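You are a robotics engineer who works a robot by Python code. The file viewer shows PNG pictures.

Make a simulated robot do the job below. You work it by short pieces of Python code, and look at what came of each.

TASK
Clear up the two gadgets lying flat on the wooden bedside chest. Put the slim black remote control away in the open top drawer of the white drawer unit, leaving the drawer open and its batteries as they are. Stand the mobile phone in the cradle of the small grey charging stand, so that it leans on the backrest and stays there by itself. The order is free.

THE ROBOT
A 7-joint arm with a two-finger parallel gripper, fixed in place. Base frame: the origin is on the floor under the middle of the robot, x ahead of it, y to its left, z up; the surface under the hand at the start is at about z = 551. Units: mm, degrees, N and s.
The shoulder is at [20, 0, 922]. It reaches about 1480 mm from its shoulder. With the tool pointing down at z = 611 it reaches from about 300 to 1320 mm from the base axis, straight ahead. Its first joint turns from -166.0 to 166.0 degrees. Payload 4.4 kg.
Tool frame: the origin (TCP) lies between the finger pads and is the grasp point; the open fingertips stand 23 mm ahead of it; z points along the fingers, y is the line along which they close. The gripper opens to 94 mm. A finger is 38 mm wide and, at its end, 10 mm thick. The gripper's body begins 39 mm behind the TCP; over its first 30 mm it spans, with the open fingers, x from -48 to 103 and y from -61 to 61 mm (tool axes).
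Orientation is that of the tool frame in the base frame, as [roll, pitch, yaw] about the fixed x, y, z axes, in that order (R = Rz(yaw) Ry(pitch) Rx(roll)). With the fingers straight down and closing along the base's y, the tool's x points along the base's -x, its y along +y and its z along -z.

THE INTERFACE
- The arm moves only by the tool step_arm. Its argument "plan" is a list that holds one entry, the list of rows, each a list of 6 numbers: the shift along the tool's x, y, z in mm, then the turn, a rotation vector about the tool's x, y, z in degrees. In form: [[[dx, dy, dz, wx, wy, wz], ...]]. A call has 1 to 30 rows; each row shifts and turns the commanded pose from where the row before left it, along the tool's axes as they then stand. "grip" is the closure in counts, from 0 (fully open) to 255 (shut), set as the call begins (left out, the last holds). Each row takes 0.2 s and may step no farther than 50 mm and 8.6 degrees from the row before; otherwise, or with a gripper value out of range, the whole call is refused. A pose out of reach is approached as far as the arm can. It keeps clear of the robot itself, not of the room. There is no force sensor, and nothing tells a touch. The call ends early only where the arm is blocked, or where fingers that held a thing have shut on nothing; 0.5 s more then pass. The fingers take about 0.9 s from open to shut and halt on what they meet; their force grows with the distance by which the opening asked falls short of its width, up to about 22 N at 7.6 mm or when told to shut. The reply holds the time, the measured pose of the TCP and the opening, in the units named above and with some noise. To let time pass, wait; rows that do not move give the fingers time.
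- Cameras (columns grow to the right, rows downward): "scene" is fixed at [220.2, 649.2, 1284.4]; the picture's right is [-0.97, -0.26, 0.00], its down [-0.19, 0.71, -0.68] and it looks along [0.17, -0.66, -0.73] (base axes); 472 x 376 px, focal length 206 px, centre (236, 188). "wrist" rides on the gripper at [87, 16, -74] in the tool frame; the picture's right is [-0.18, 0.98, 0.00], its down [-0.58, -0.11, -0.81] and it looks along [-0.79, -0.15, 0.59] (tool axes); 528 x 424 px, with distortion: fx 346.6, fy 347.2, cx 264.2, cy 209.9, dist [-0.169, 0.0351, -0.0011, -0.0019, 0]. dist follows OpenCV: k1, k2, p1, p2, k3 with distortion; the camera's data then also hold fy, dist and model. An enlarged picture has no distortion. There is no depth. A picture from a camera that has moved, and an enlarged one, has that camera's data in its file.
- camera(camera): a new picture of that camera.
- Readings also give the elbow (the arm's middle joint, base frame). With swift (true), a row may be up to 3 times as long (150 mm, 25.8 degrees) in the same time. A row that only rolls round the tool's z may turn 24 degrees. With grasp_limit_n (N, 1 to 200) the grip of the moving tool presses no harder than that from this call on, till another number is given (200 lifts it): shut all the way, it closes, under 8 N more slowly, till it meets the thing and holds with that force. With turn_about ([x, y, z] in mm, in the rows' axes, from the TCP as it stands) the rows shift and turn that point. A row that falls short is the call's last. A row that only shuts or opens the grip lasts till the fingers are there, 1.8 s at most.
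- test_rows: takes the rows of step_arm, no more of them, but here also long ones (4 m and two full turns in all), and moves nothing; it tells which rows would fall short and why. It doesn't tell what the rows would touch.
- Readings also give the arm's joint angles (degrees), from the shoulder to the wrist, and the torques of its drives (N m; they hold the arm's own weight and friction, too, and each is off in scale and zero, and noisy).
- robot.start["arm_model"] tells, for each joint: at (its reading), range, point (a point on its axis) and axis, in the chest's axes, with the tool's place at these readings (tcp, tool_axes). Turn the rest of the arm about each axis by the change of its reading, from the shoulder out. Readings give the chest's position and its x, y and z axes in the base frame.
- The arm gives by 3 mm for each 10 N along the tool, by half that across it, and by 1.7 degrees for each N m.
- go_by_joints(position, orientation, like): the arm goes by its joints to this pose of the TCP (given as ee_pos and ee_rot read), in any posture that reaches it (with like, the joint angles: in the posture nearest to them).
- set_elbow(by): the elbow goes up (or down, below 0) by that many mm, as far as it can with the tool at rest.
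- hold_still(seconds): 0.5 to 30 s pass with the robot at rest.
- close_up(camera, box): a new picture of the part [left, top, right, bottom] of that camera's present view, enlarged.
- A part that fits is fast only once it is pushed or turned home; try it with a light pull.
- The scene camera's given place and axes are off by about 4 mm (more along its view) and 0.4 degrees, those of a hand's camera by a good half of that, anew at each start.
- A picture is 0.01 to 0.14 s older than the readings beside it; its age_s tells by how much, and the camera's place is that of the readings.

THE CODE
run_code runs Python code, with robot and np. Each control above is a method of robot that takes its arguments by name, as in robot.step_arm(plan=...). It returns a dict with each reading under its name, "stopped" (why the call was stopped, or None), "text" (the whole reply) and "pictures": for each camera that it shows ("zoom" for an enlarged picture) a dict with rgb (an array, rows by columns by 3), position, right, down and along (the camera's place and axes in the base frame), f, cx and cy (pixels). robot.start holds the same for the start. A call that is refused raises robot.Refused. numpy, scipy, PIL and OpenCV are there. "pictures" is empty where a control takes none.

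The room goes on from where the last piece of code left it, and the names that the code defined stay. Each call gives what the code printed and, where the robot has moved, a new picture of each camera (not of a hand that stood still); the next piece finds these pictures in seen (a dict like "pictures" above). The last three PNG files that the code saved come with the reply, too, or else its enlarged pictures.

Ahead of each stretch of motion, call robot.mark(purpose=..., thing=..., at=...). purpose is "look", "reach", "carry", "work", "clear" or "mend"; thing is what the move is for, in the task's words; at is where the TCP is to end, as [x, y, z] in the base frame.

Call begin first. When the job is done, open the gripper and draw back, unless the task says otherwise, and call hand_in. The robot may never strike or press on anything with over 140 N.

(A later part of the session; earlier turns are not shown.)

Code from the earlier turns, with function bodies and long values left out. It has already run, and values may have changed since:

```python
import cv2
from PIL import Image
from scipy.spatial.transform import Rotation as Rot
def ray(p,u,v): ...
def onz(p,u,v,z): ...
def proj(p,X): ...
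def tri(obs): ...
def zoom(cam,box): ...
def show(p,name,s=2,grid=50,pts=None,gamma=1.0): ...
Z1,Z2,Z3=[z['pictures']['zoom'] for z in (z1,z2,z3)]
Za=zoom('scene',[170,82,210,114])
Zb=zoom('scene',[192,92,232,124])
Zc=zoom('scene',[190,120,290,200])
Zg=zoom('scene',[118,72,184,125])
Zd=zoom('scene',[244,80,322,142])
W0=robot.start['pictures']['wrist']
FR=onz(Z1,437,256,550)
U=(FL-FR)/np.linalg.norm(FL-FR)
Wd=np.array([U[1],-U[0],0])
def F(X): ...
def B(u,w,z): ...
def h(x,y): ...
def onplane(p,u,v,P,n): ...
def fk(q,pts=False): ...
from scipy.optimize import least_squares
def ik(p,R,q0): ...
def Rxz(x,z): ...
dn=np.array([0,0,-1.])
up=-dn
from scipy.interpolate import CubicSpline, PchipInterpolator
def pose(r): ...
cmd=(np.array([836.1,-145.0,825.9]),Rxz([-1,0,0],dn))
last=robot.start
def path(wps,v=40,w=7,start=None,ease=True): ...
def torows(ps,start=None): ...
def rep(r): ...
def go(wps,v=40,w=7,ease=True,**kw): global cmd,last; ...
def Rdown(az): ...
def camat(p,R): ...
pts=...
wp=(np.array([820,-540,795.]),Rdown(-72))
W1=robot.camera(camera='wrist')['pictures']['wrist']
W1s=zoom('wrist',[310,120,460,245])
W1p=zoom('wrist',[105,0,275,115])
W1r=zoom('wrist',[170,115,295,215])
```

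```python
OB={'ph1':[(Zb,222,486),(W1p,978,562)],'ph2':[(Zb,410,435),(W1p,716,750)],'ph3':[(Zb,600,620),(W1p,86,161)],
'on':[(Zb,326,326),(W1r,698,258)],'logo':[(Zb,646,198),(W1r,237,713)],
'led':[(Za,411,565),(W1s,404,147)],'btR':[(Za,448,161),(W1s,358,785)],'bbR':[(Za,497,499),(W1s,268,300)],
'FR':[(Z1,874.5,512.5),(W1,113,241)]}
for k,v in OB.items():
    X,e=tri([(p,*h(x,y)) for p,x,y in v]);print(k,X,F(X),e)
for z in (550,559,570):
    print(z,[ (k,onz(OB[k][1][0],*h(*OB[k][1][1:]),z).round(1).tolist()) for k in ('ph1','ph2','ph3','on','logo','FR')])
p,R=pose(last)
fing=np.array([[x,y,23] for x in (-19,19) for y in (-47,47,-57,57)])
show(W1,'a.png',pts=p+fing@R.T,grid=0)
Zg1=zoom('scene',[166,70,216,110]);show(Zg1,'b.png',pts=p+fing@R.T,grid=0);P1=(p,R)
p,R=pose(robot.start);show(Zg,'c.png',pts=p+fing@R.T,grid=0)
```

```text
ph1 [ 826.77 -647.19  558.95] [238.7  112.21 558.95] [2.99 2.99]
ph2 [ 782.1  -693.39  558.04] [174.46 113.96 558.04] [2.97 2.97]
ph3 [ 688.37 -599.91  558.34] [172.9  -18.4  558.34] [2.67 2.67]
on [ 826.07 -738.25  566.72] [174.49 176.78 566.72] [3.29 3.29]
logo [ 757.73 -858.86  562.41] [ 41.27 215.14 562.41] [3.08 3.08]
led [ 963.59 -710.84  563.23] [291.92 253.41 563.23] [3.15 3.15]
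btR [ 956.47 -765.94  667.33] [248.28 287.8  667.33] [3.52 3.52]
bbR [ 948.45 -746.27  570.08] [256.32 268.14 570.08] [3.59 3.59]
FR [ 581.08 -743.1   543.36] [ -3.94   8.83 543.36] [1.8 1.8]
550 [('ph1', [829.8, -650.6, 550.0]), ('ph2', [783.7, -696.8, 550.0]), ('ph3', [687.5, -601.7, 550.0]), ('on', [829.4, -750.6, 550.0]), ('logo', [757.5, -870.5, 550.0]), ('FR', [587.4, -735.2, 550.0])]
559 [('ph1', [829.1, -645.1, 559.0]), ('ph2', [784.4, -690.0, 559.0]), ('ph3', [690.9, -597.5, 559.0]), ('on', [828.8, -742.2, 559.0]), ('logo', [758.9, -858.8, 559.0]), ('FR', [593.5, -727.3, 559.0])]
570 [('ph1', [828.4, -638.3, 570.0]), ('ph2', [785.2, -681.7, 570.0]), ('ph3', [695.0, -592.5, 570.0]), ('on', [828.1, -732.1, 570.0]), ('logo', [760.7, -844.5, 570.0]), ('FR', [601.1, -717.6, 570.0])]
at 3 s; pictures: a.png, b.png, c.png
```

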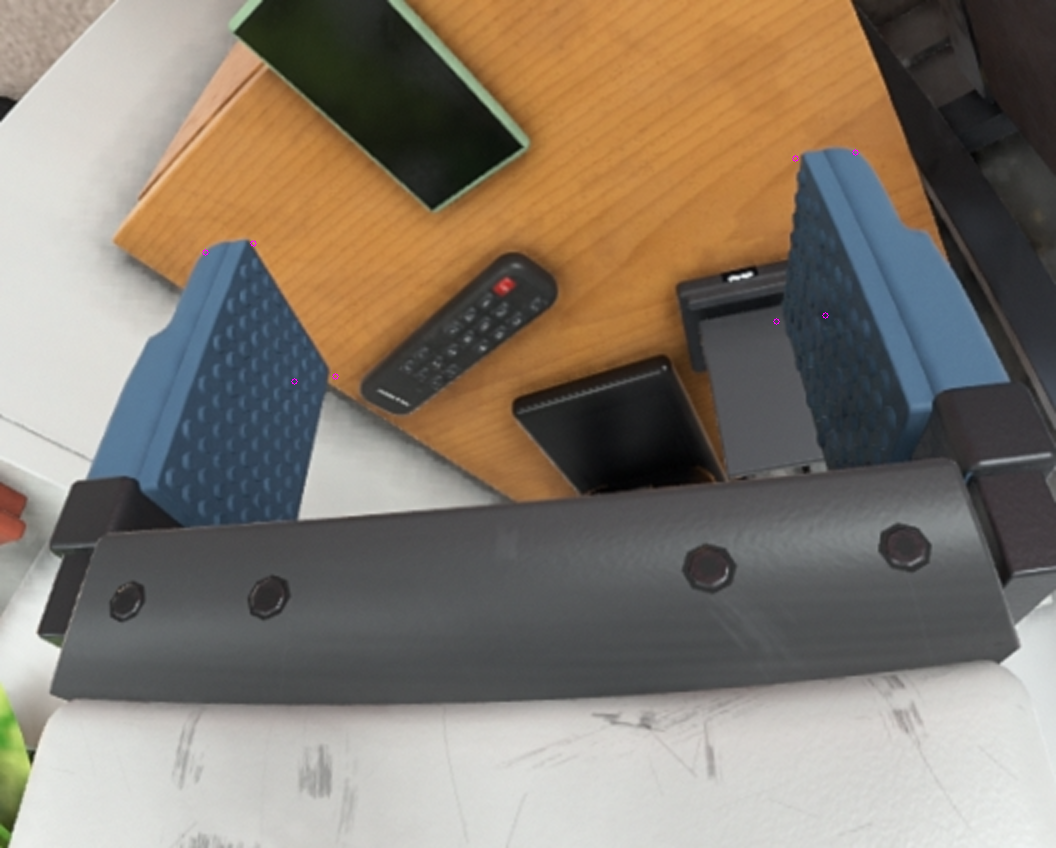

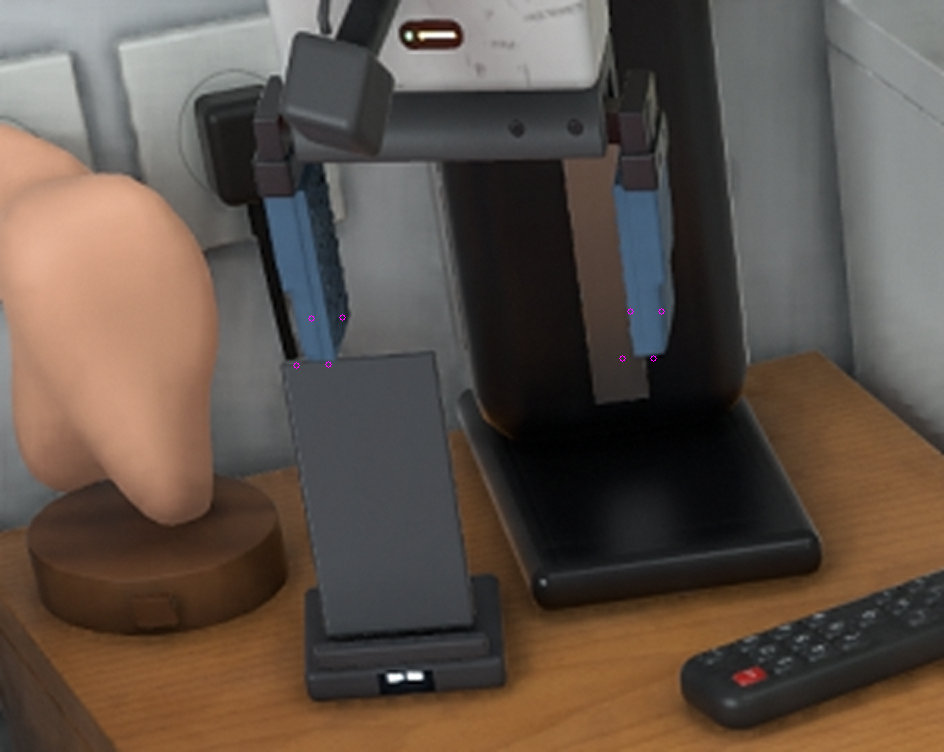

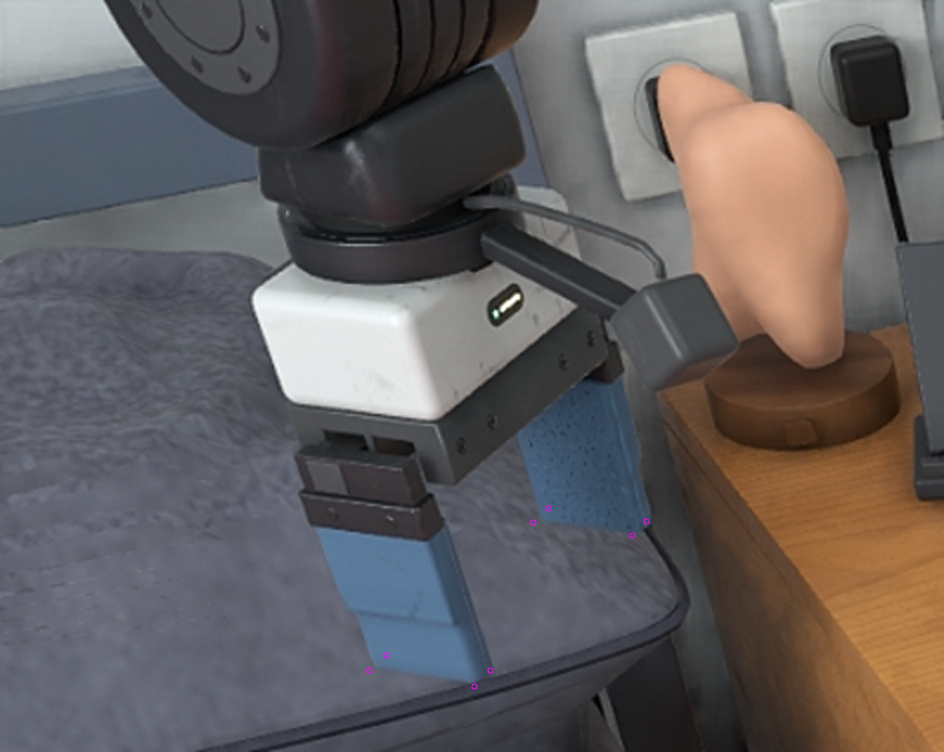

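```python
k2=onz(W1r,*h(685,360),567);lg=onz(W1r,*h(237,713),565);print(k2,lg)
ax=(lg-k2);ax[2]=0;ax/=np.linalg.norm(ax);azr=np.degrees(np.arctan2(ax[1],ax[0]));print(azr)
Cr=np.array([793.,-798,0]);print((Cr-k2)@np.cross(up,ax))
r=go([(np.array([815,-700,745.]),Rdown(-108)),(Cr-ax*22+up*655,Rdown(azr))],v=40,w=8)
W2=robot.camera(camera='wrist')['pictures']['wrist'];P2=pose(last)
W2r=zoom('wrist',[130,0,410,225]);show(W2r,'a.png',gamma=0.7,grid=0)
Zg2=zoom('scene',[180,55,255,115]);show(Zg2,'b.png',pts=P2[0]+fing@P2[1].T,grid=0)
```

```text
[ 828.33 -755.1   567.  ] [ 759.87 -850.99  565.  ]
-125.52330020924781
-3.827684390158261
t 5.2 pos [ 805.8 -779.3  654.2] F [131.28 191.93 654.2 ] err [ 0.02  0.79 -0.8 ] [ 0.22 -0.03 -0.08] grip 93.9 stopped None
  q [44.8, 52.8, 16.3, 61.8, 0.3, 49.3, 80.6] tau [3.52, -74.08, -47.38, -25.35, -0.81, -0.51, 0.66]
at 5 s; pictures: scene, wrist, a.png, b.png
```

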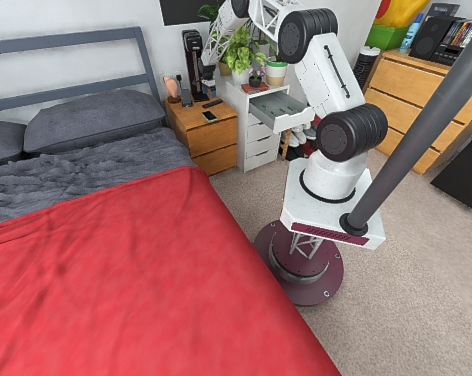

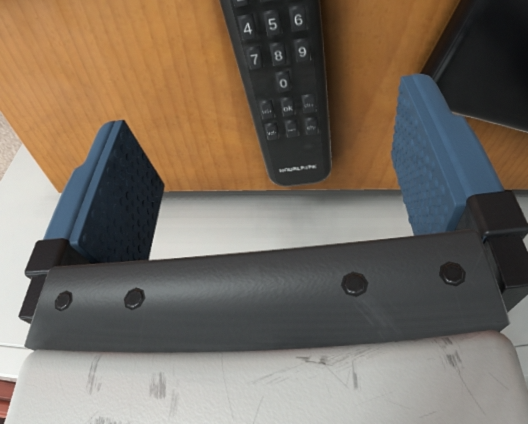

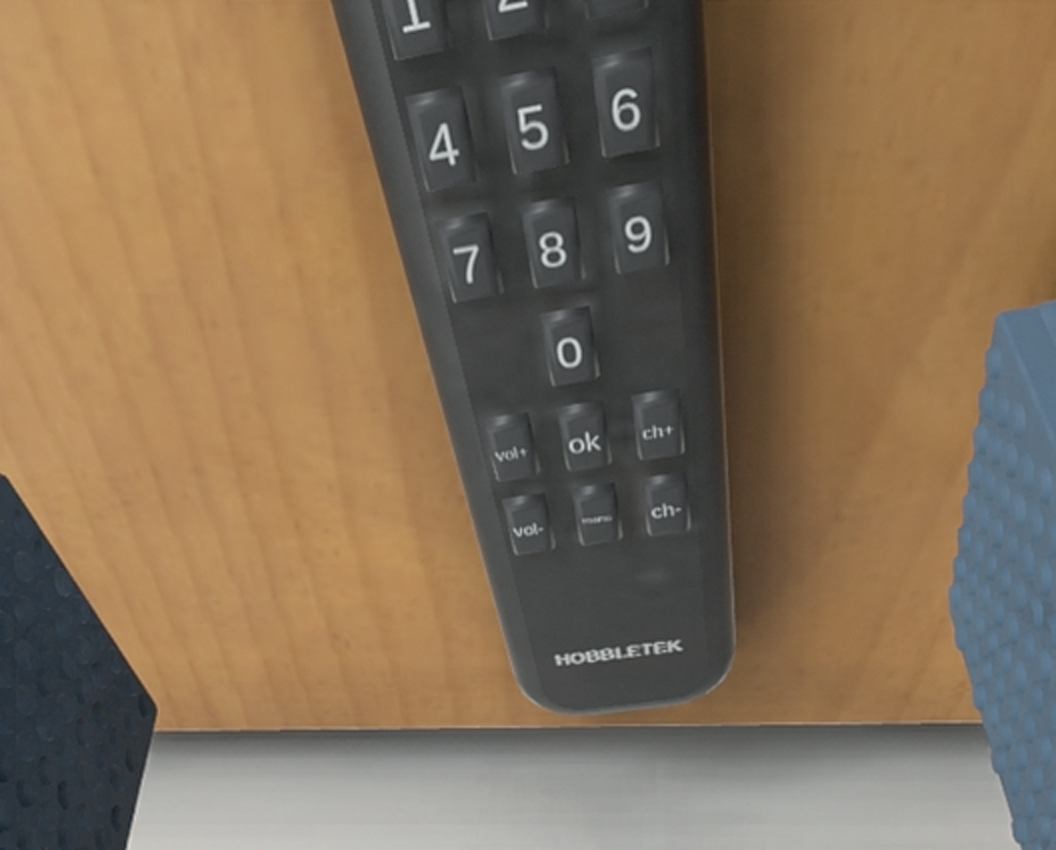

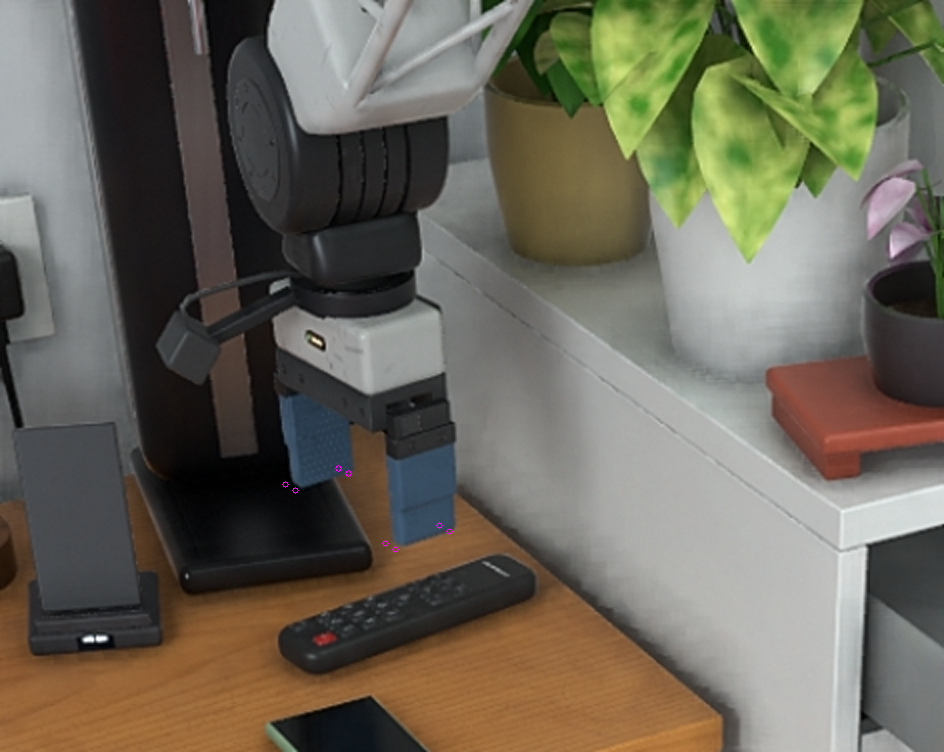

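```python
OB.update({'k4':[(W1r,552,381),(W2r,443,146)],'k5':[(W1r,614,417),(W2r,533,128)],'k6':[(W1r,675,455),(W2r,625,110)],
'k7':[(W1r,485,436),(W2r,467,264)],'k8':[(W1r,545,472),(W2r,552,250)],'k9':[(W1r,606,509),(W2r,638,235)],'k0':[(W1r,481,525),(W2r,568,353)],
'ok':[(W1r,417,577),(W2r,584,443)],'ch-':[(W1r,415,656),(W2r,666,511)],'vol-':[(W1r,297,590),(W2r,528,530)]})
OB['logo'].append((W2r,618,653))
OB['FR']=[(Z1,874.5,512.5),(W1,113,241)]
stops={}  # id(picture)->stop number
def reg(n,*ps):
    for p in ps: stops[id(p)]=n
reg(0,W0,Zg);reg(1,W1,W1s,W1p,W1r,Zg1);reg(2,W2,W2r,Zg2)
SP={0:pose(robot.start),1:P1,2:P2}
# points fixed on the tool: name -> (prior, sigma, observations)
TP={'scrA':([30,-48,-47],5,[(W1,127,601),(Zg1,574,127),(Zg,590,339)]),
    'scrB':([30,-30,-47],5,[(W1,268,597),(Zg1,516,128),(Zg,563,361)]),
    'scrC':([30,30,-47],5,[(W1,709,567),(Zg,491,422)]),
    'scrD':([30,48,-47],5,[(W1,905,547),(Zg,461,445)]),
    'f1':([18.5,-47.8,22.5],.6,[(W1,247,240),(Zg,641,533),(Zg1,633,355)]),
    'f2':([-18.5,-47.8,22.5],.6,[(W1,329,372),(Zg,543,521)]),
    'f3':([18.5,47.8,22.5],.6,[(W1,804,153),(Zg,493,672)]),
    'f4':([-18.5,47.8,22.5],.6,[(W1,783,315)])}
def corr(p,x,ns):
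    c=dict(p);A=np.stack([p['right'],p['down'],p['along']],1)
    if abs(p['position'][2]-1284.4)<.2:
        pos=p['position']+A@x[0:3];A=A@Rot.from_rotvec(np.radians(x[3:6])).as_matrix()
    else:
        pos=p['position']+A@x[6:9];A=A@Rot.from_rotvec(np.radians(x[9:12])).as_matrix()
        n=stops.get(id(p))
        if n is not None and n<ns:
            e=x[12+6*n:18+6*n];pos=pos+e[:3];A=Rot.from_rotvec(np.radians(e[3:])).as_matrix()@A
    c['position']=pos;c['right'],c['down'],c['along']=A.T;return c
def BA(verbose=True):
    global XB,NS,PT
    ns=max(SP)+1;names=list(OB);tn=list(TP)
    x0=np.r_[np.zeros(12+6*ns),np.concatenate([tri([(p,*h(a,b)) for p,a,b in OB[k]])[0] for k in names]),np.concatenate([TP[k][0] for k in tn])]
    sg=np.r_[3,3,6,.3,.3,.3,1.8,1.8,3,.2,.2,.2,np.tile([.3,.3,.3,.07,.07,.07],ns)];o=12+6*ns
    def f(x,det=False):
        r=[x[:o]/sg];cc={};D={}
        def C(p):
            if id(p) not in cc: cc[id(p)]=corr(p,x,ns)
            return cc[id(p)]
        for i,k in enumerate(names):
            X=x[o+3*i:o+3*i+3];e=[(proj(C(p),X)[0]-h(a,b))/1.0 for p,a,b in OB[k]];r+=e;D[k]=(X,np.linalg.norm(e,axis=1))
        for i,k in enumerate(tn):
            j=o+3*(len(names)+i);X=x[j:j+3];r.append((X-TP[k][0])/TP[k][1]);e=[]
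            for p,a,b in TP[k][2]:
                n=stops[id(p)];P,R=SP[n];ee=x[12+6*n:18+6*n]
                e.append((proj(C(p),P+ee[:3]+R@X)[0]-h(a,b))/1.2)
            r+=e;D[k]=(X,np.linalg.norm(e,axis=1))
        return D if det else np.concatenate(r)
    s=least_squares(f,x0,loss='soft_l1',f_scale=1.5);XB=s.x;NS=ns;D=f(s.x,True);PT={k:v[0] for k,v in D.items()}
    print('scene',XB[:6],'wrist',XB[6:12]);print(XB[12:o].reshape(-1,6))
    if verbose:
        for k,v in D.items():print(k,v[0],v[1])
def C(p): return corr(p,XB,NS)
BA()
```

```text
scene [ 0.67 -0.45  0.5  -0.02 -0.14 -0.04] wrist [ 0.51  0.41  0.53 -0.25 -0.33  0.03]
[[-0.01  0.04 -0.06  0.   -0.    0.  ]
 [-0.06 -0.17  0.17 -0.07 -0.   -0.02]
 [ 0.07  0.13 -0.11  0.03 -0.02 -0.01]]
ph1 [ 827.97 -648.55  559.09] [0.05 0.03]
ph2 [ 782.84 -693.17  559.71] [0.17 0.11]
ph3 [ 689.61 -599.91  559.61] [0.37 0.19]
on [ 826.61 -737.7   568.6 ] [0.08 0.04]
logo [ 757.59 -854.39  566.91] [0.81 0.45 0.43]
led [ 967.74 -717.6   559.28] [0.07 0.04]
btR [ 961.18 -774.01  664.11] [0.71 0.37]
bbR [ 951.81 -752.05  567.26] [0.44 0.25]
FR [ 582.41 -740.72  546.64] [0.77 0.73]
k4 [ 807.37 -764.8   568.63] [0.22 0.17]
k5 [ 817.   -771.85  568.18] [0. 0.]
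k6 [ 826.81 -778.67  568.55] [0.08 0.06]
k7 [ 797.73 -777.83  568.82] [0.31 0.27]
k8 [ 807.22 -785.33  568.21] [0.1  0.08]
k9 [ 817.12 -792.27  568.56] [0.09 0.07]
k0 [ 797.75 -798.43  568.65] [0.27 0.24]
ok [ 787.98 -812.32  568.51] [0.22 0.22]
ch- [ 787.9  -833.04  568.2 ] [0.32 0.32]
vol- [ 768.5  -818.76  568.04] [0.29 0.31]
scrA [ 26.64 -39.54 -48.41] [0.09 0.26 0.29]
scrB [ 26.7  -21.78 -48.5 ] [0.17 0.18 0.31]
scrC [ 26.13  21.5  -48.22] [0.06 0.09]
scrD [ 26.45  39.22 -48.51] [0.21 0.75]
f1 [ 18.85 -47.99  22.5 ] [0.41 0.74 0.4 ]
f2 [-18.43 -48.09  22.51] [0.72 0.81]
f3 [18.5  48.02 22.67] [0.09 0.48]
f4 [-18.59  47.68  22.44] [0.22]
at 5 s; pictures: none, as the robot has not moved
```

```python
ax=PT['logo']-PT['k5'];ax[2]=0;ax/=np.linalg.norm(ax);azr=np.degrees(np.arctan2(ax[1],ax[0]));sd=np.cross(up,ax);print(azr)
def L(X): d=X-PT['k0'];return np.array([d@ax,d@sd,X[2]])
for p,xy,z in [(W2r,(625,708),563),(W1r,(850,160),554),(W2r,(407,300),559),(W2r,(718,300),559),(W1r,(400,360),553),(W1r,(600,560),564),(Zb,(500,325),551.5)]:
    print(L(onz(C(p),*h(*xy),z)))
# chest's right edge: line seen by wrist (two places) and scene -> height
def plane(p,a,b):
    o,d1=ray(p,*h(*a));o,d2=ray(p,*h(*b));n=np.cross(d1,d2);return o,n/np.linalg.norm(n)
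o,n=plane(C(W2r),(160,731),(975,722))
for p,xy in [(Zb,(525,15)),(Zb,(943,366)),(W1r,(2,678)),(W1r,(275,849))]: print(onplane(C(p),*h(*xy),o,n))
```

```text
-125.74595064028009
[ 90.67  -0.44 563.  ]
[-84.64   0.21 554.  ]
[ -7.2  -23.81 559.  ]
[  1.54  23.34 559.  ]
[ -7.34 -22.7  553.  ]
[ -2.09  22.34 564.  ]
[ -3.53 -16.19 551.5 ]
[  862.04 -1026.96   546.25]
[ 641.15 -800.82  548.94]
[ 712.52 -874.16  547.91]
[ 759.52 -926.86  544.66]
at 5 s; pictures: none, as the robot has not moved
```

```python
Cr=PT['k0']+3*ax;Cr[2]=575.5
robot.mark(purpose='reach',thing='black remote control',at=Cr.tolist())
r=go([(Cr+up*30-ax*2,Rdown(azr)),(Cr,Rdown(azr))],v=25,grip=55)
r=robot.step_arm(plan=[[[0]*6]],grip=255);last=r;rep(r);P3=pose(r)
W3=robot.camera(camera='wrist')['pictures']['wrist']
Zg3=zoom('scene',[188,80,238,120]);show(Zg3,'b.png',grid=0)
```

```text
t 6.9 pos [ 795.3 -800.5  578.4] F [108.95 199.73 578.4 ] err [-0.7   0.36  2.9 ] [-0.26 -0.19  0.25] grip 74.2 stopped None
  q [45.9, 57.7, 16.9, 58.5, -0.1, 46.5, 79.7] tau [1.48, -76.1, -45.41, -23.36, -0.73, -0.49, 0.68]
t 8.3 pos [ 795.3 -800.7  578.6] F [108.81 199.87 578.6 ] err [-0.7   0.16  3.1 ] [-0.2  -0.1   0.15] grip 45.5 stopped None
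  q [45.9, 57.8, 16.8, 58.4, -0.1, 46.8, 79.7] tau [1.56, -76.68, -46.85, -24.78, -0.87, -0.39, 0.67]
at 8 s; pictures: scene, wrist, b.png
```

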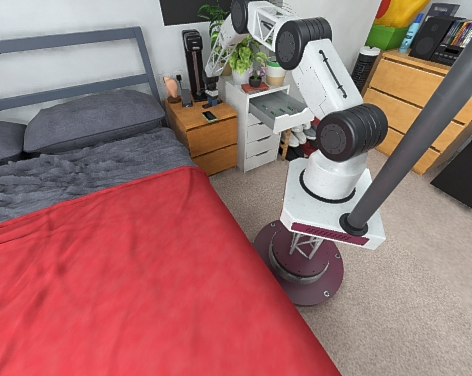

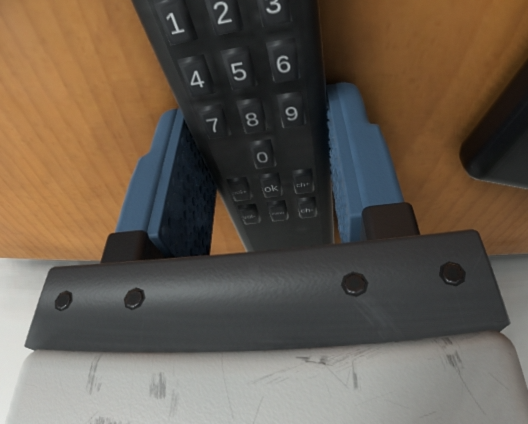

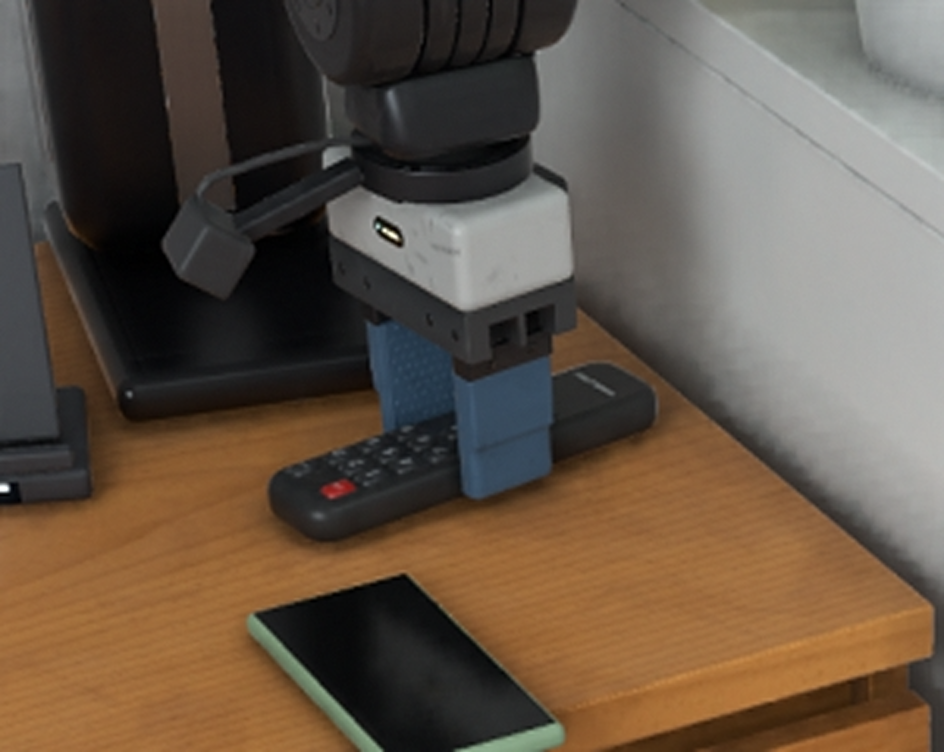

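```python
mask=np.zeros((424,528),np.uint8)
cv2.fillPoly(mask,[np.array([[0,0],[130,0],[175,108],[160,112],[105,235],[98,262],[45,266],[22,350],[0,420]]),np.array([[322,0],[527,0],[527,420],[505,330],[480,228],[420,230],[380,122],[358,82],[328,82]])],1)
def vis(p,R):
    c=C(camat(p,R));o=F(c['position']);out=[]
    for u in range(-65,-200,-15):
        row=''
        for w in range(-365,-90,12):
            X=B(u,w,600);q=proj(c,X)[0];d=X-c['position'];ok=d@c['along']/np.linalg.norm(d)>.62 and 0<=q[0]<528 and 0<=q[1]<424 and mask[int(q[1]),int(q[0])]
            f=np.array([u,w,600.]);a=f+(o-f)*47/(o[2]-600);b=f+(o-f)*78/(o[2]-600)
            ok=ok and a[0]<-55 and b[1]>-375
            row+='#' if ok else '.'
        out.append(row)
    return out
c=[(B(10,-230,780),-85),(B(-20,-260,780),-70),(B(-20,-290,770),-60),(B(-50,-280,760),-55),(B(-105,-240,690),-46)]
V=[vis(p,Rdown(a)) for p,a in c]
for rr in zip(*V):print('  '.join(rr))
for p,a in c:
    q,e=ik(p,Rdown(a),last['joint angles']);print(q,[F(x).round().tolist() for x in fk(q,1)[2][2:6]])
```

```text
.......................  .......................  .......................  .......................  .........####..........
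.......................  .......................  .......................  .......................  .......................
.#########.............  .......................  .......................  .......................  .......................
###########............  .....##................  ...###.................  .......................  .......................
############...........  ...######..............  ...#######.............  .......................  .......................
############...........  ..##########...........  ..#########............  .....####..............  .......................
############...........  .###########...........  .###########...........  ....########...........  .......................
############...........  #############..........  #############..........  ...##########..........  .......######..........
############...........  #############..........  #############..........  ...###########.........  .......#######.........
[ 54.3   14.48  26.07 109.86  -0.    29.6   30.7 ] [[102.0, -831.0, 1250.0], [63.0, -577.0, 1475.0], [42.0, -437.0, 1326.0], [10.0, -230.0, 957.0]]
[ 57.24  13.    26.36 112.25  -0.01  28.39  12.76] [[99.0, -840.0, 1252.0], [48.0, -593.0, 1483.0], [21.0, -458.0, 1330.0], [-20.0, -260.0, 957.0]]
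[ 57.78  11.87  27.11 114.92  -0.01  26.1    2.22] [[100.0, -846.0, 1254.0], [47.0, -601.0, 1486.0], [19.0, -472.0, 1328.0], [-20.0, -290.0, 947.0]]
[ 60.16  13.45  27.36 113.07  -0.01  26.13  -5.16] [[95.0, -838.0, 1252.0], [30.0, -589.0, 1476.0], [-3.0, -461.0, 1318.0], [-50.0, -280.0, 937.0]]
[ 63.65  20.88  29.33 105.89  -0.01  23.91 -17.65] [[77.0, -800.0, 1239.0], [-13.0, -523.0, 1418.0], [-52.0, -404.0, 1255.0], [-105.0, -240.0, 867.0]]
at 8 s; pictures: none, as the robot has not moved
```

```python
robot.mark(purpose='carry',thing='black remote control',at=B(-108,-235,617).tolist())
r=go([(B(112,192,635),Rdown(azr)),(B(118,40,735),Rdown(-118)),(B(80,-120,775),Rdown(-103)),(B(10,-205,775),Rdown(-88))],v=42,w=8)
W4=robot.camera(camera='wrist')['pictures']['wrist'];P4=pose(last)
W4d=zoom('wrist',[0,0,200,200]);show(W4d,'a.png',gamma=0.8,grid=0)
Zg4=zoom('scene',[225,55,325,135]);show(Zg4,'b.png',grid=0)
show(W4,'c.png',grid=0)
```

```text
t 11.7 pos [ 441.5 -581.3  777.2] F [   9.53 -204.42  777.2 ] err [ 0.07 -0.74  2.2 ] [-0.09 -0.2  -0.3 ] grip 45.5 stopped None
  q [54.1, 15.1, 27.6, 106.2, 0.2, 30.8, 34.0] tau [1.02, -44.64, -38.33, -17.94, -0.77, -0.21, 0.44]
at 12 s; pictures: scene, wrist, a.png, b.png, c.png
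```

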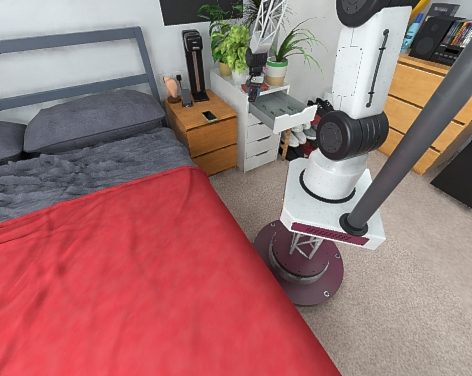

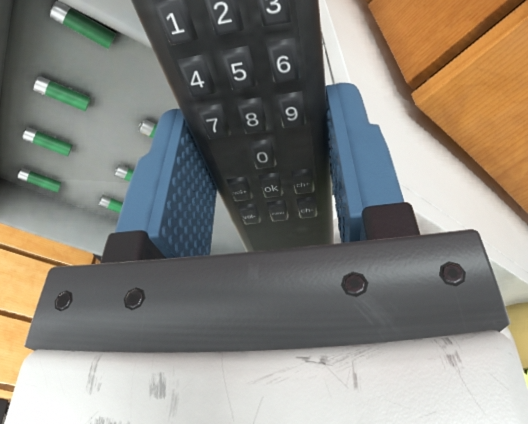

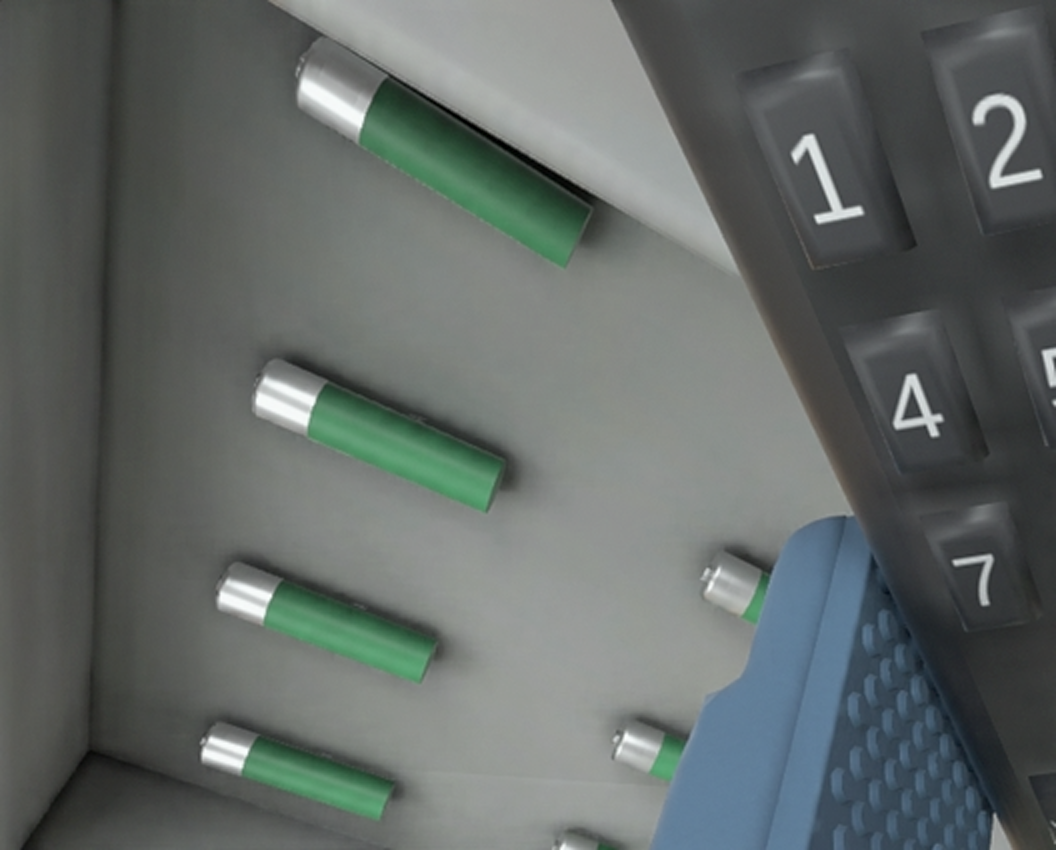

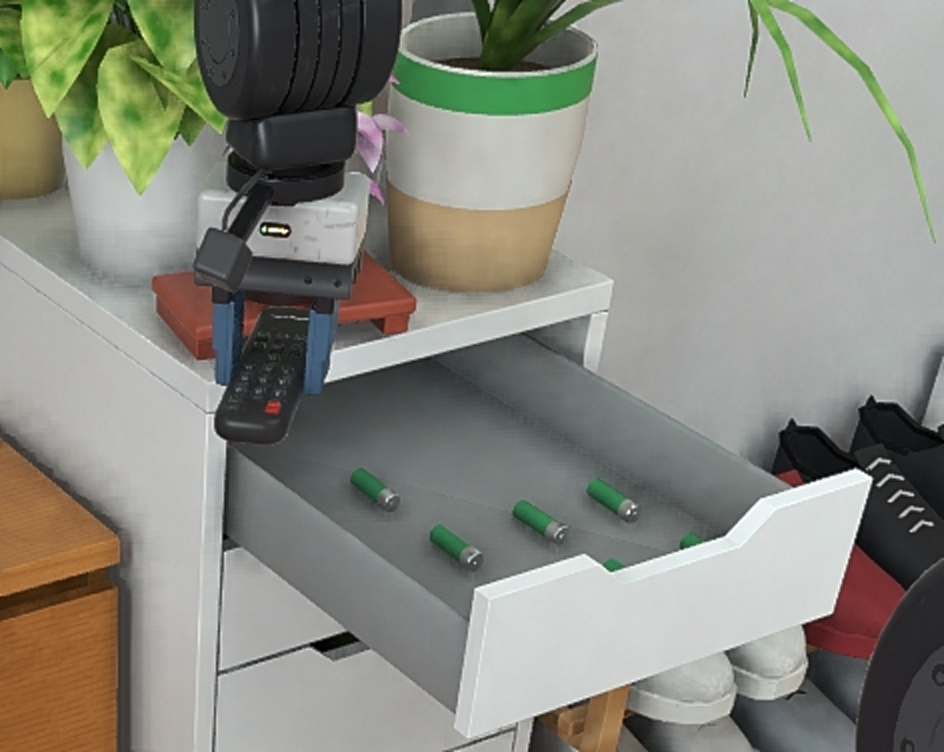

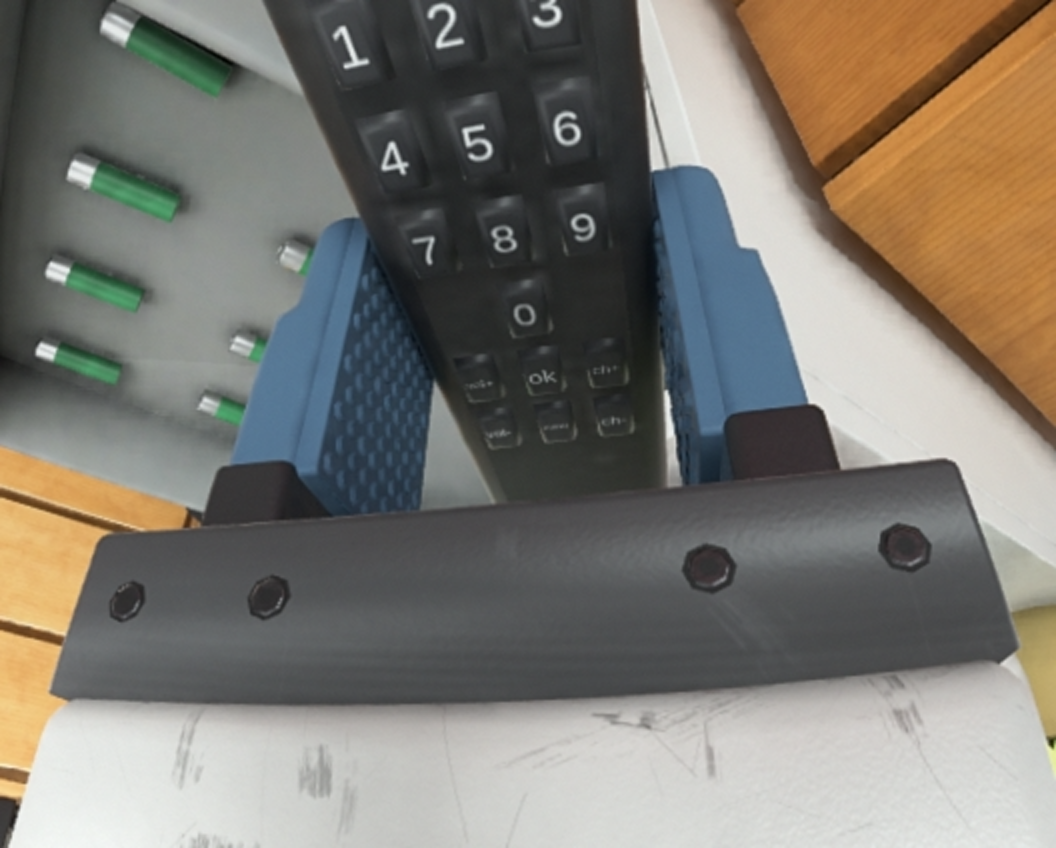

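```python
reg(3,W3,Zg3);reg(4,W4,W4d,Zg4);SP[3]=P3;SP[4]=P4
Zd2=zoom('scene',[258,98,306,124]);show(Zd2,'a.png',grid=0)
def ortho(p,z,u0=0,u1=-400,w0=50,w1=-400,s=2):
    uu,ww=np.meshgrid(np.linspace(u0,u1,int(abs(u1-u0)*s)+1),np.linspace(w0,w1,int(abs(w1-w0)*s)+1))
    X=FR[None]+uu.reshape(-1,1)*U+ww.reshape(-1,1)*Wd;X[:,2]=z
    q=proj(p,X);d=X-p['position'];q[(d@p['along'])/np.linalg.norm(d,axis=1)<.6]=-5
    q=q.reshape(uu.shape+(2,)).astype(np.float32);a=cv2.remap(np.ascontiguousarray(p['rgb']),q[...,0],q[...,1],cv2.INTER_CUBIC)
    for u in range(min(u0,u1),max(u0,u1)+1,50):
        x=int(abs(u-u0)*s);cv2.putText(a,str(u),(x,12),0,.4,(255,255,0))
        for w in range(min(w0,w1),max(w0,w1)+1,50):
            y=int(abs(w-w0)*s);cv2.drawMarker(a,(x,y),(0,255,255),0,6);cv2.putText(a,str(w),(2,y),0,.4,(255,255,0))
    return a
Image.fromarray(ortho(C(W4),592)).save('b.png');Image.fromarray(ortho(C(Zd),592)).save('c.png')
```

```text
at 12 s; pictures: a.png, b.png, c.png
```

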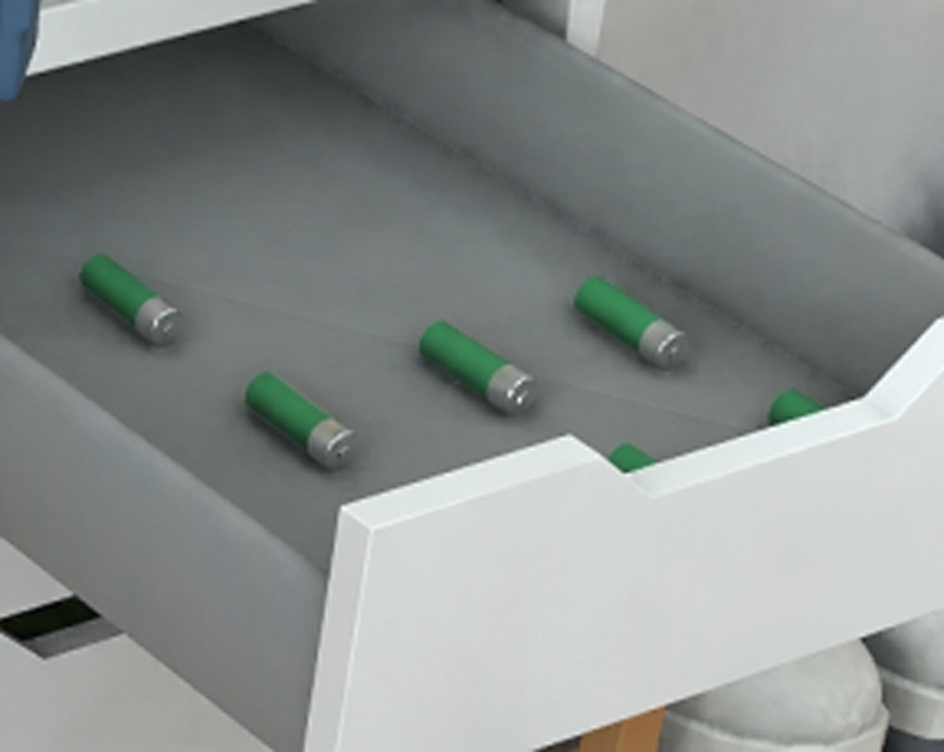

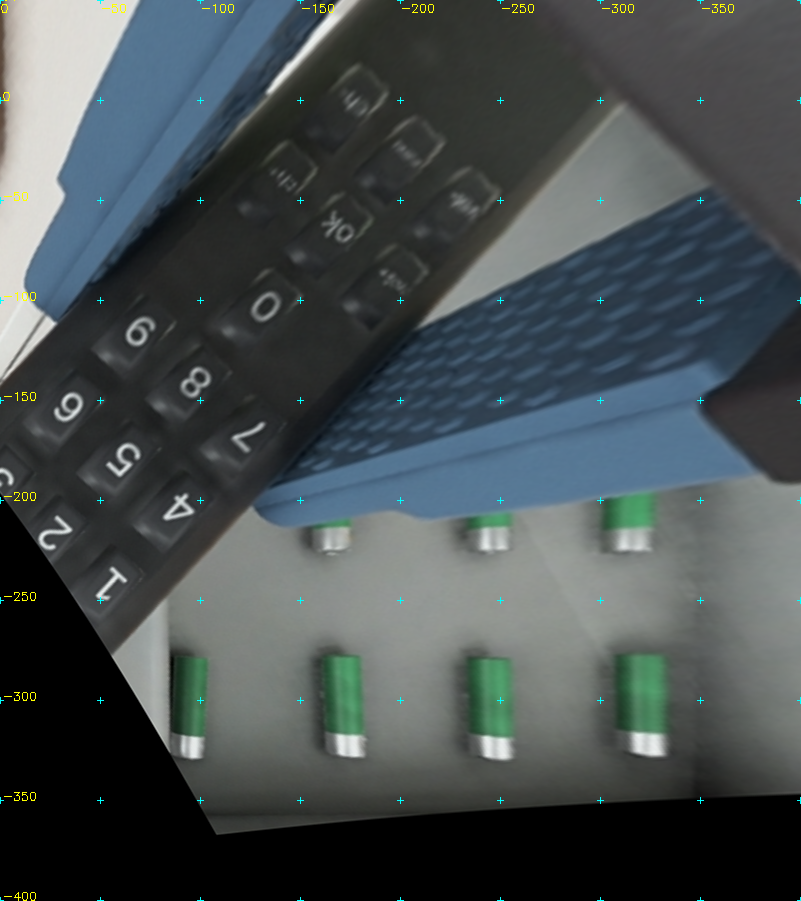

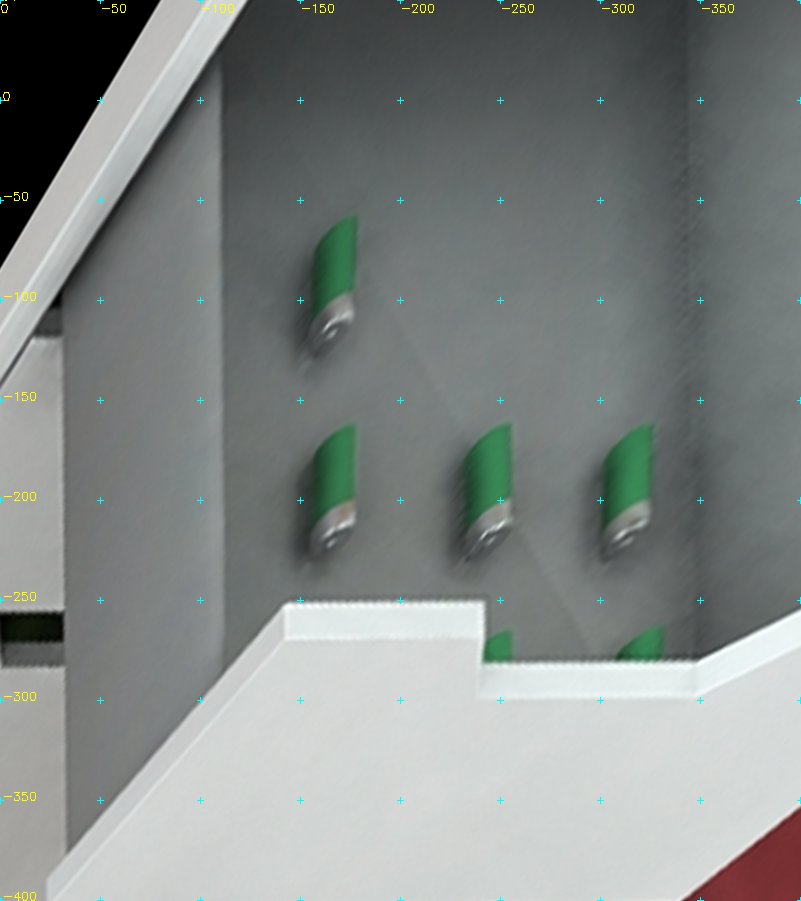

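```python
W4e=zoom('wrist',[80,105,200,225]);show(W4e,'a.png',grid=0);reg(4,W4e)
W4f=zoom('wrist',[320,0,528,290]);show(W4f,'b.png',grid=0,gamma=1.5);reg(4,W4f)
Zh=zoom('scene',[238,60,282,104]);show(Zh,'c.png',grid=0);reg(4,Zh)
for k,v in {'b22':[(Zd2,343,450),(W4d,706,575)],'b23':[(Zd2,521,394),(W4d,616,740)]}.items():
    X,e=tri([(C(p),*h(x,y)) for p,x,y in v]);print(k,F(X),e)
```

```text
b22 [-163.03 -226.12  595.11] [0.47 0.47]
b23 [-240.08 -225.91  596.07] [0.56 0.56]
at 12 s; pictures: a.png, b.png, c.png
```

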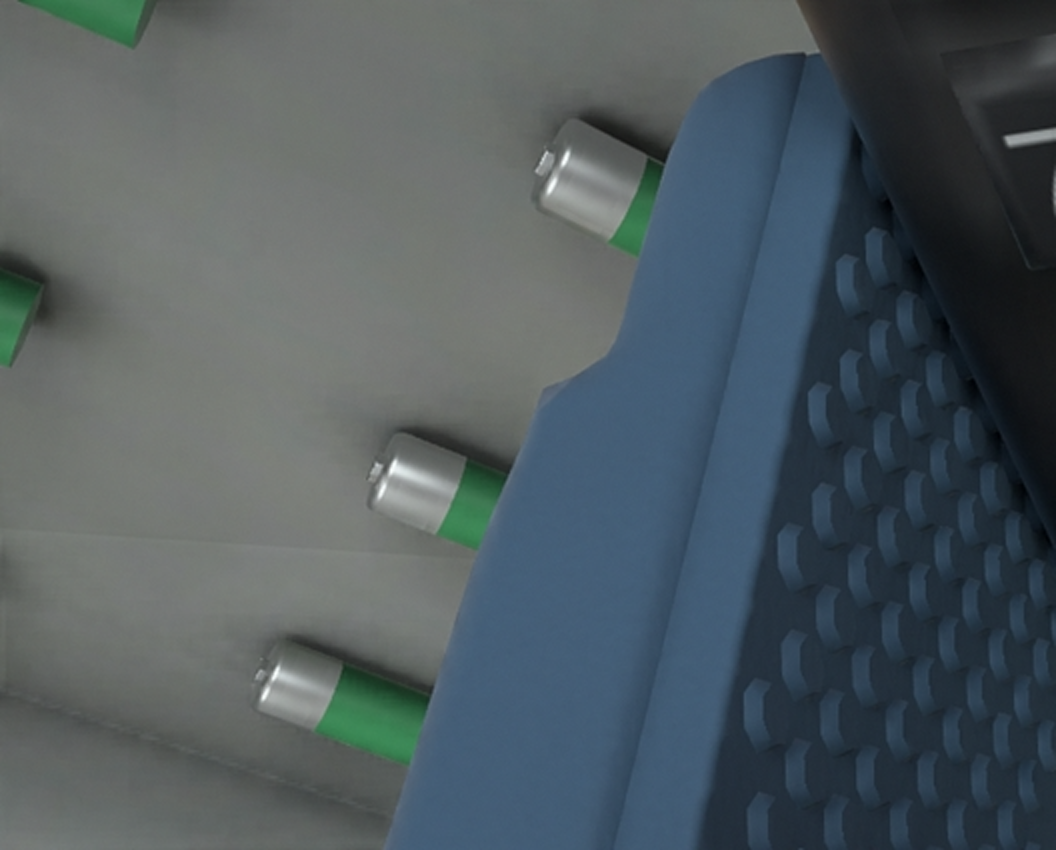

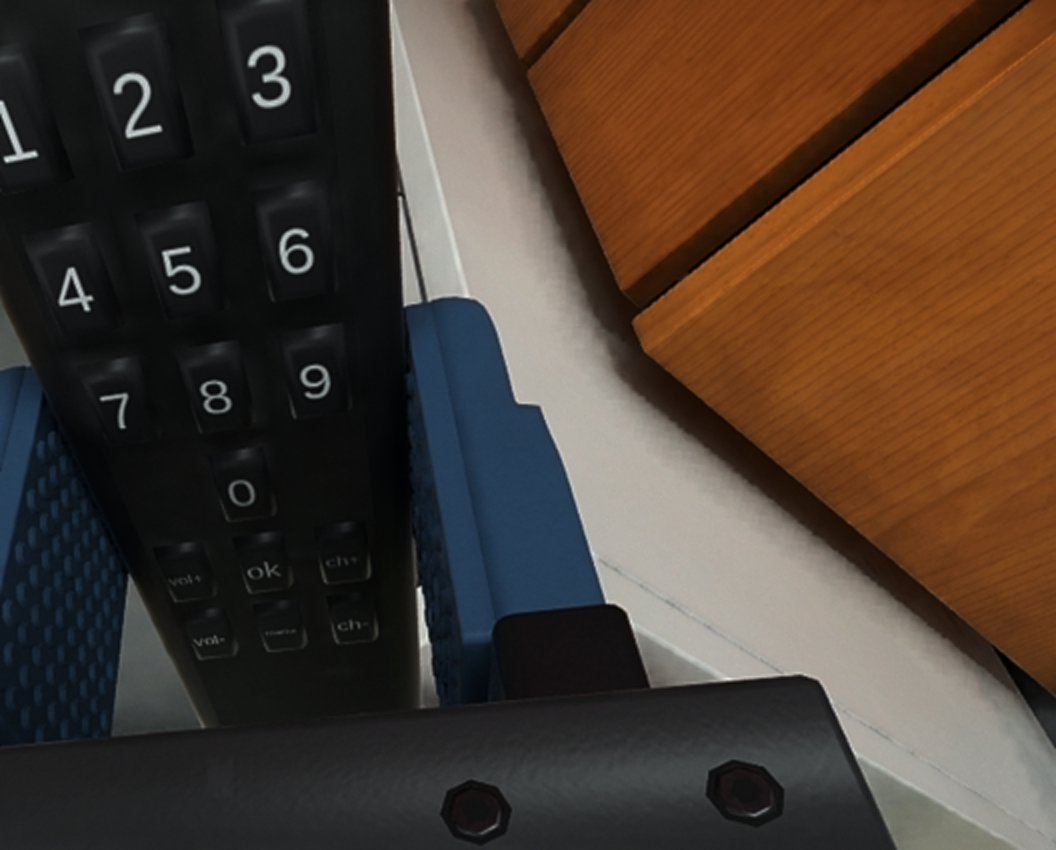

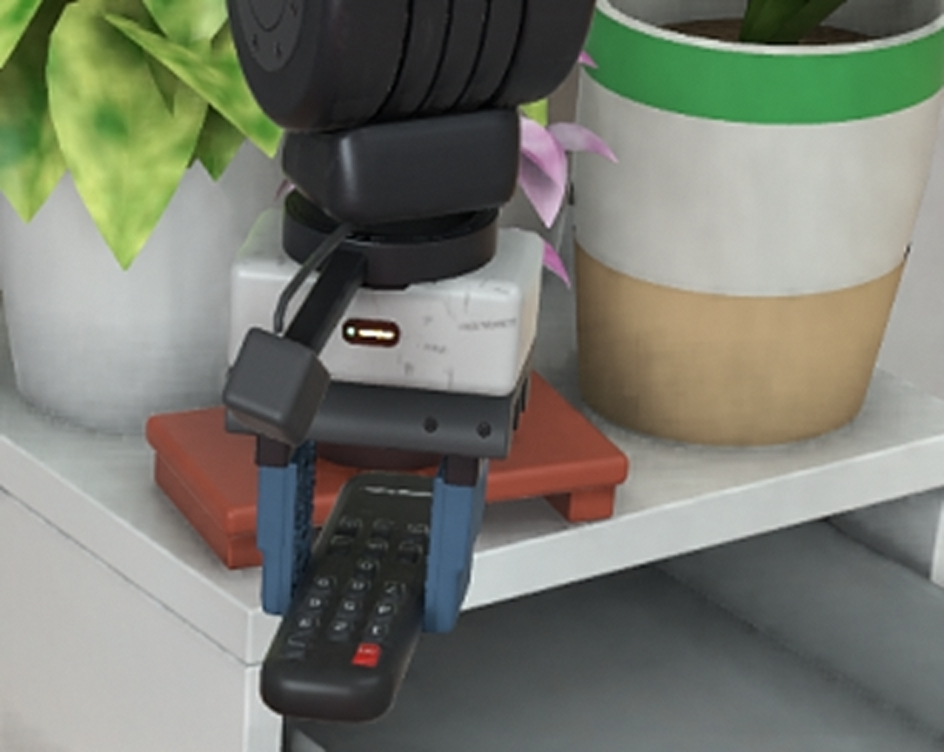

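```python
OB.update({'b22':[(Zd2,343,450),(W4e,541,160)],'b23':[(Zd2,521,394),(W4e,372,471)],'b24':[(Zd2,675,348),(W4e,257,676)],
 'FR':[(Z1,874.5,512.5),(Zg3,932,606),(W1,113,241),(W4f,643,350)]})
TP['scrA'][2].append((Zh,484,429));TP['scrB'][2].append((Zh,431,425))
BA(False)
for k in ('b22','b23','b24','FR','ph1','k0'):print(k,PT[k],F(PT[k]))
zb=np.mean([PT[k][2] for k in ('b22','b23','b24')])
for nm,p,xy,z in [('b32 nub',Zd2,(169,323),zb),('b32 back',Zd2,(98,272),zb),('b22 back',Zd2,(264,391),zb),('b23 back',Zd2,(437,339),zb),('b24 back',Zd2,(592,294),zb),
 ('b12 back',W4d,(497,485),zb),('b13 back',W4d,(430,662),zb),('b14 back',W4d,(388,802),zb),('b11 back',W4d,(580,237),zb),
 ('floor corner',W4d,(90,752),zb-7),('floor right',W4e,(200,750),zb-7),('floor right',Zd2,(700,290),zb-7),('floor right',Zd2,(400,115),zb-7),('floor front',W4d,(115,50),zb-7),
 ('unit L',Zd,(35,192),700),('unit R',Zd,(556,60),700),('unit foot',Zc,(510,500),0),('bonsai foot',Zh,(612,514),700),('pot front',Zh,(740,445),700),('front in',Zd,(380,456),678)]:
    print(nm,F(onz(C(p),*h(*xy),z)))
# remote in the hand
p,R=P4
for nm,xy in dict(k2=(444,26),k5=(478,143),k0=(525,314),menu=(558,423)).items():
    print(nm,R.T@(onplane(C(W4),*h(*xy),p+R[:,2]*10,R[:,2])-p))
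```

```text
scene [ 0.43 -1.29  0.66 -0.04 -0.12 -0.09] wrist [ 0.53  0.4   0.51 -0.23 -0.3  -0.01]
[[-0.02  0.03 -0.06  0.    0.   -0.  ]
 [-0.02 -0.16  0.18 -0.09  0.02 -0.02]
 [ 0.06  0.11 -0.08  0.02 -0.02 -0.01]
 [-0.    0.   -0.    0.   -0.   -0.  ]
 [-0.03  0.02 -0.04  0.01 -0.02  0.01]]
b22 [ 303.36 -685.39  595.99] [-161.99 -226.7   595.99]
b23 [ 248.38 -739.69  597.03] [-239.27 -226.37  597.03]
b24 [ 199.43 -787.59  596.49] [-307.76 -226.4   596.49]
FR [ 582.79 -740.66  548.73] [ -1.01   8.29 548.73]
ph1 [ 827.97 -648.56  559.05] [238.59 114.03 559.05]
k0 [ 797.85 -798.43  568.69] [112.22 200.03 568.69]
b32 nub [-162.41 -122.45  596.51]
b32 back [-162.57  -77.36  596.51]
b22 back [-162.31 -180.15  596.51]
b23 back [-238.65 -179.22  596.51]
b24 back [-308.67 -179.33  596.51]
b12 back [-164.92 -276.7   596.51]
b13 back [-238.27 -277.55  596.51]
b14 back [-312.98 -275.61  596.51]
b11 back [ -91.73 -277.62  596.51]
floor corner [-352.08 -355.68  589.51]
floor right [-349.4  -227.97  589.51]
floor right [-355.5  -185.51  589.51]
floor right [-349.19  -14.04  589.51]
floor front [-112.35 -357.69  589.51]
unit L [-18.58 -83.96 700.  ]
unit R [-380.89  -80.74  700.  ]
unit foot [-22.63 -78.94   0.  ]
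bonsai foot [-193.23  -78.11  700.  ]
pot front [-279.75  -47.38  700.  ]
front in [ -37.33 -374.08  678.  ]
k2 [54.06 -0.72 10.  ]
k5 [37.48 -0.6  10.  ]
k0 [ 3.99 -0.7  10.  ]
menu [-28.48  -0.09  10.  ]
at 12 s; pictures: none, as the robot has not moved
```

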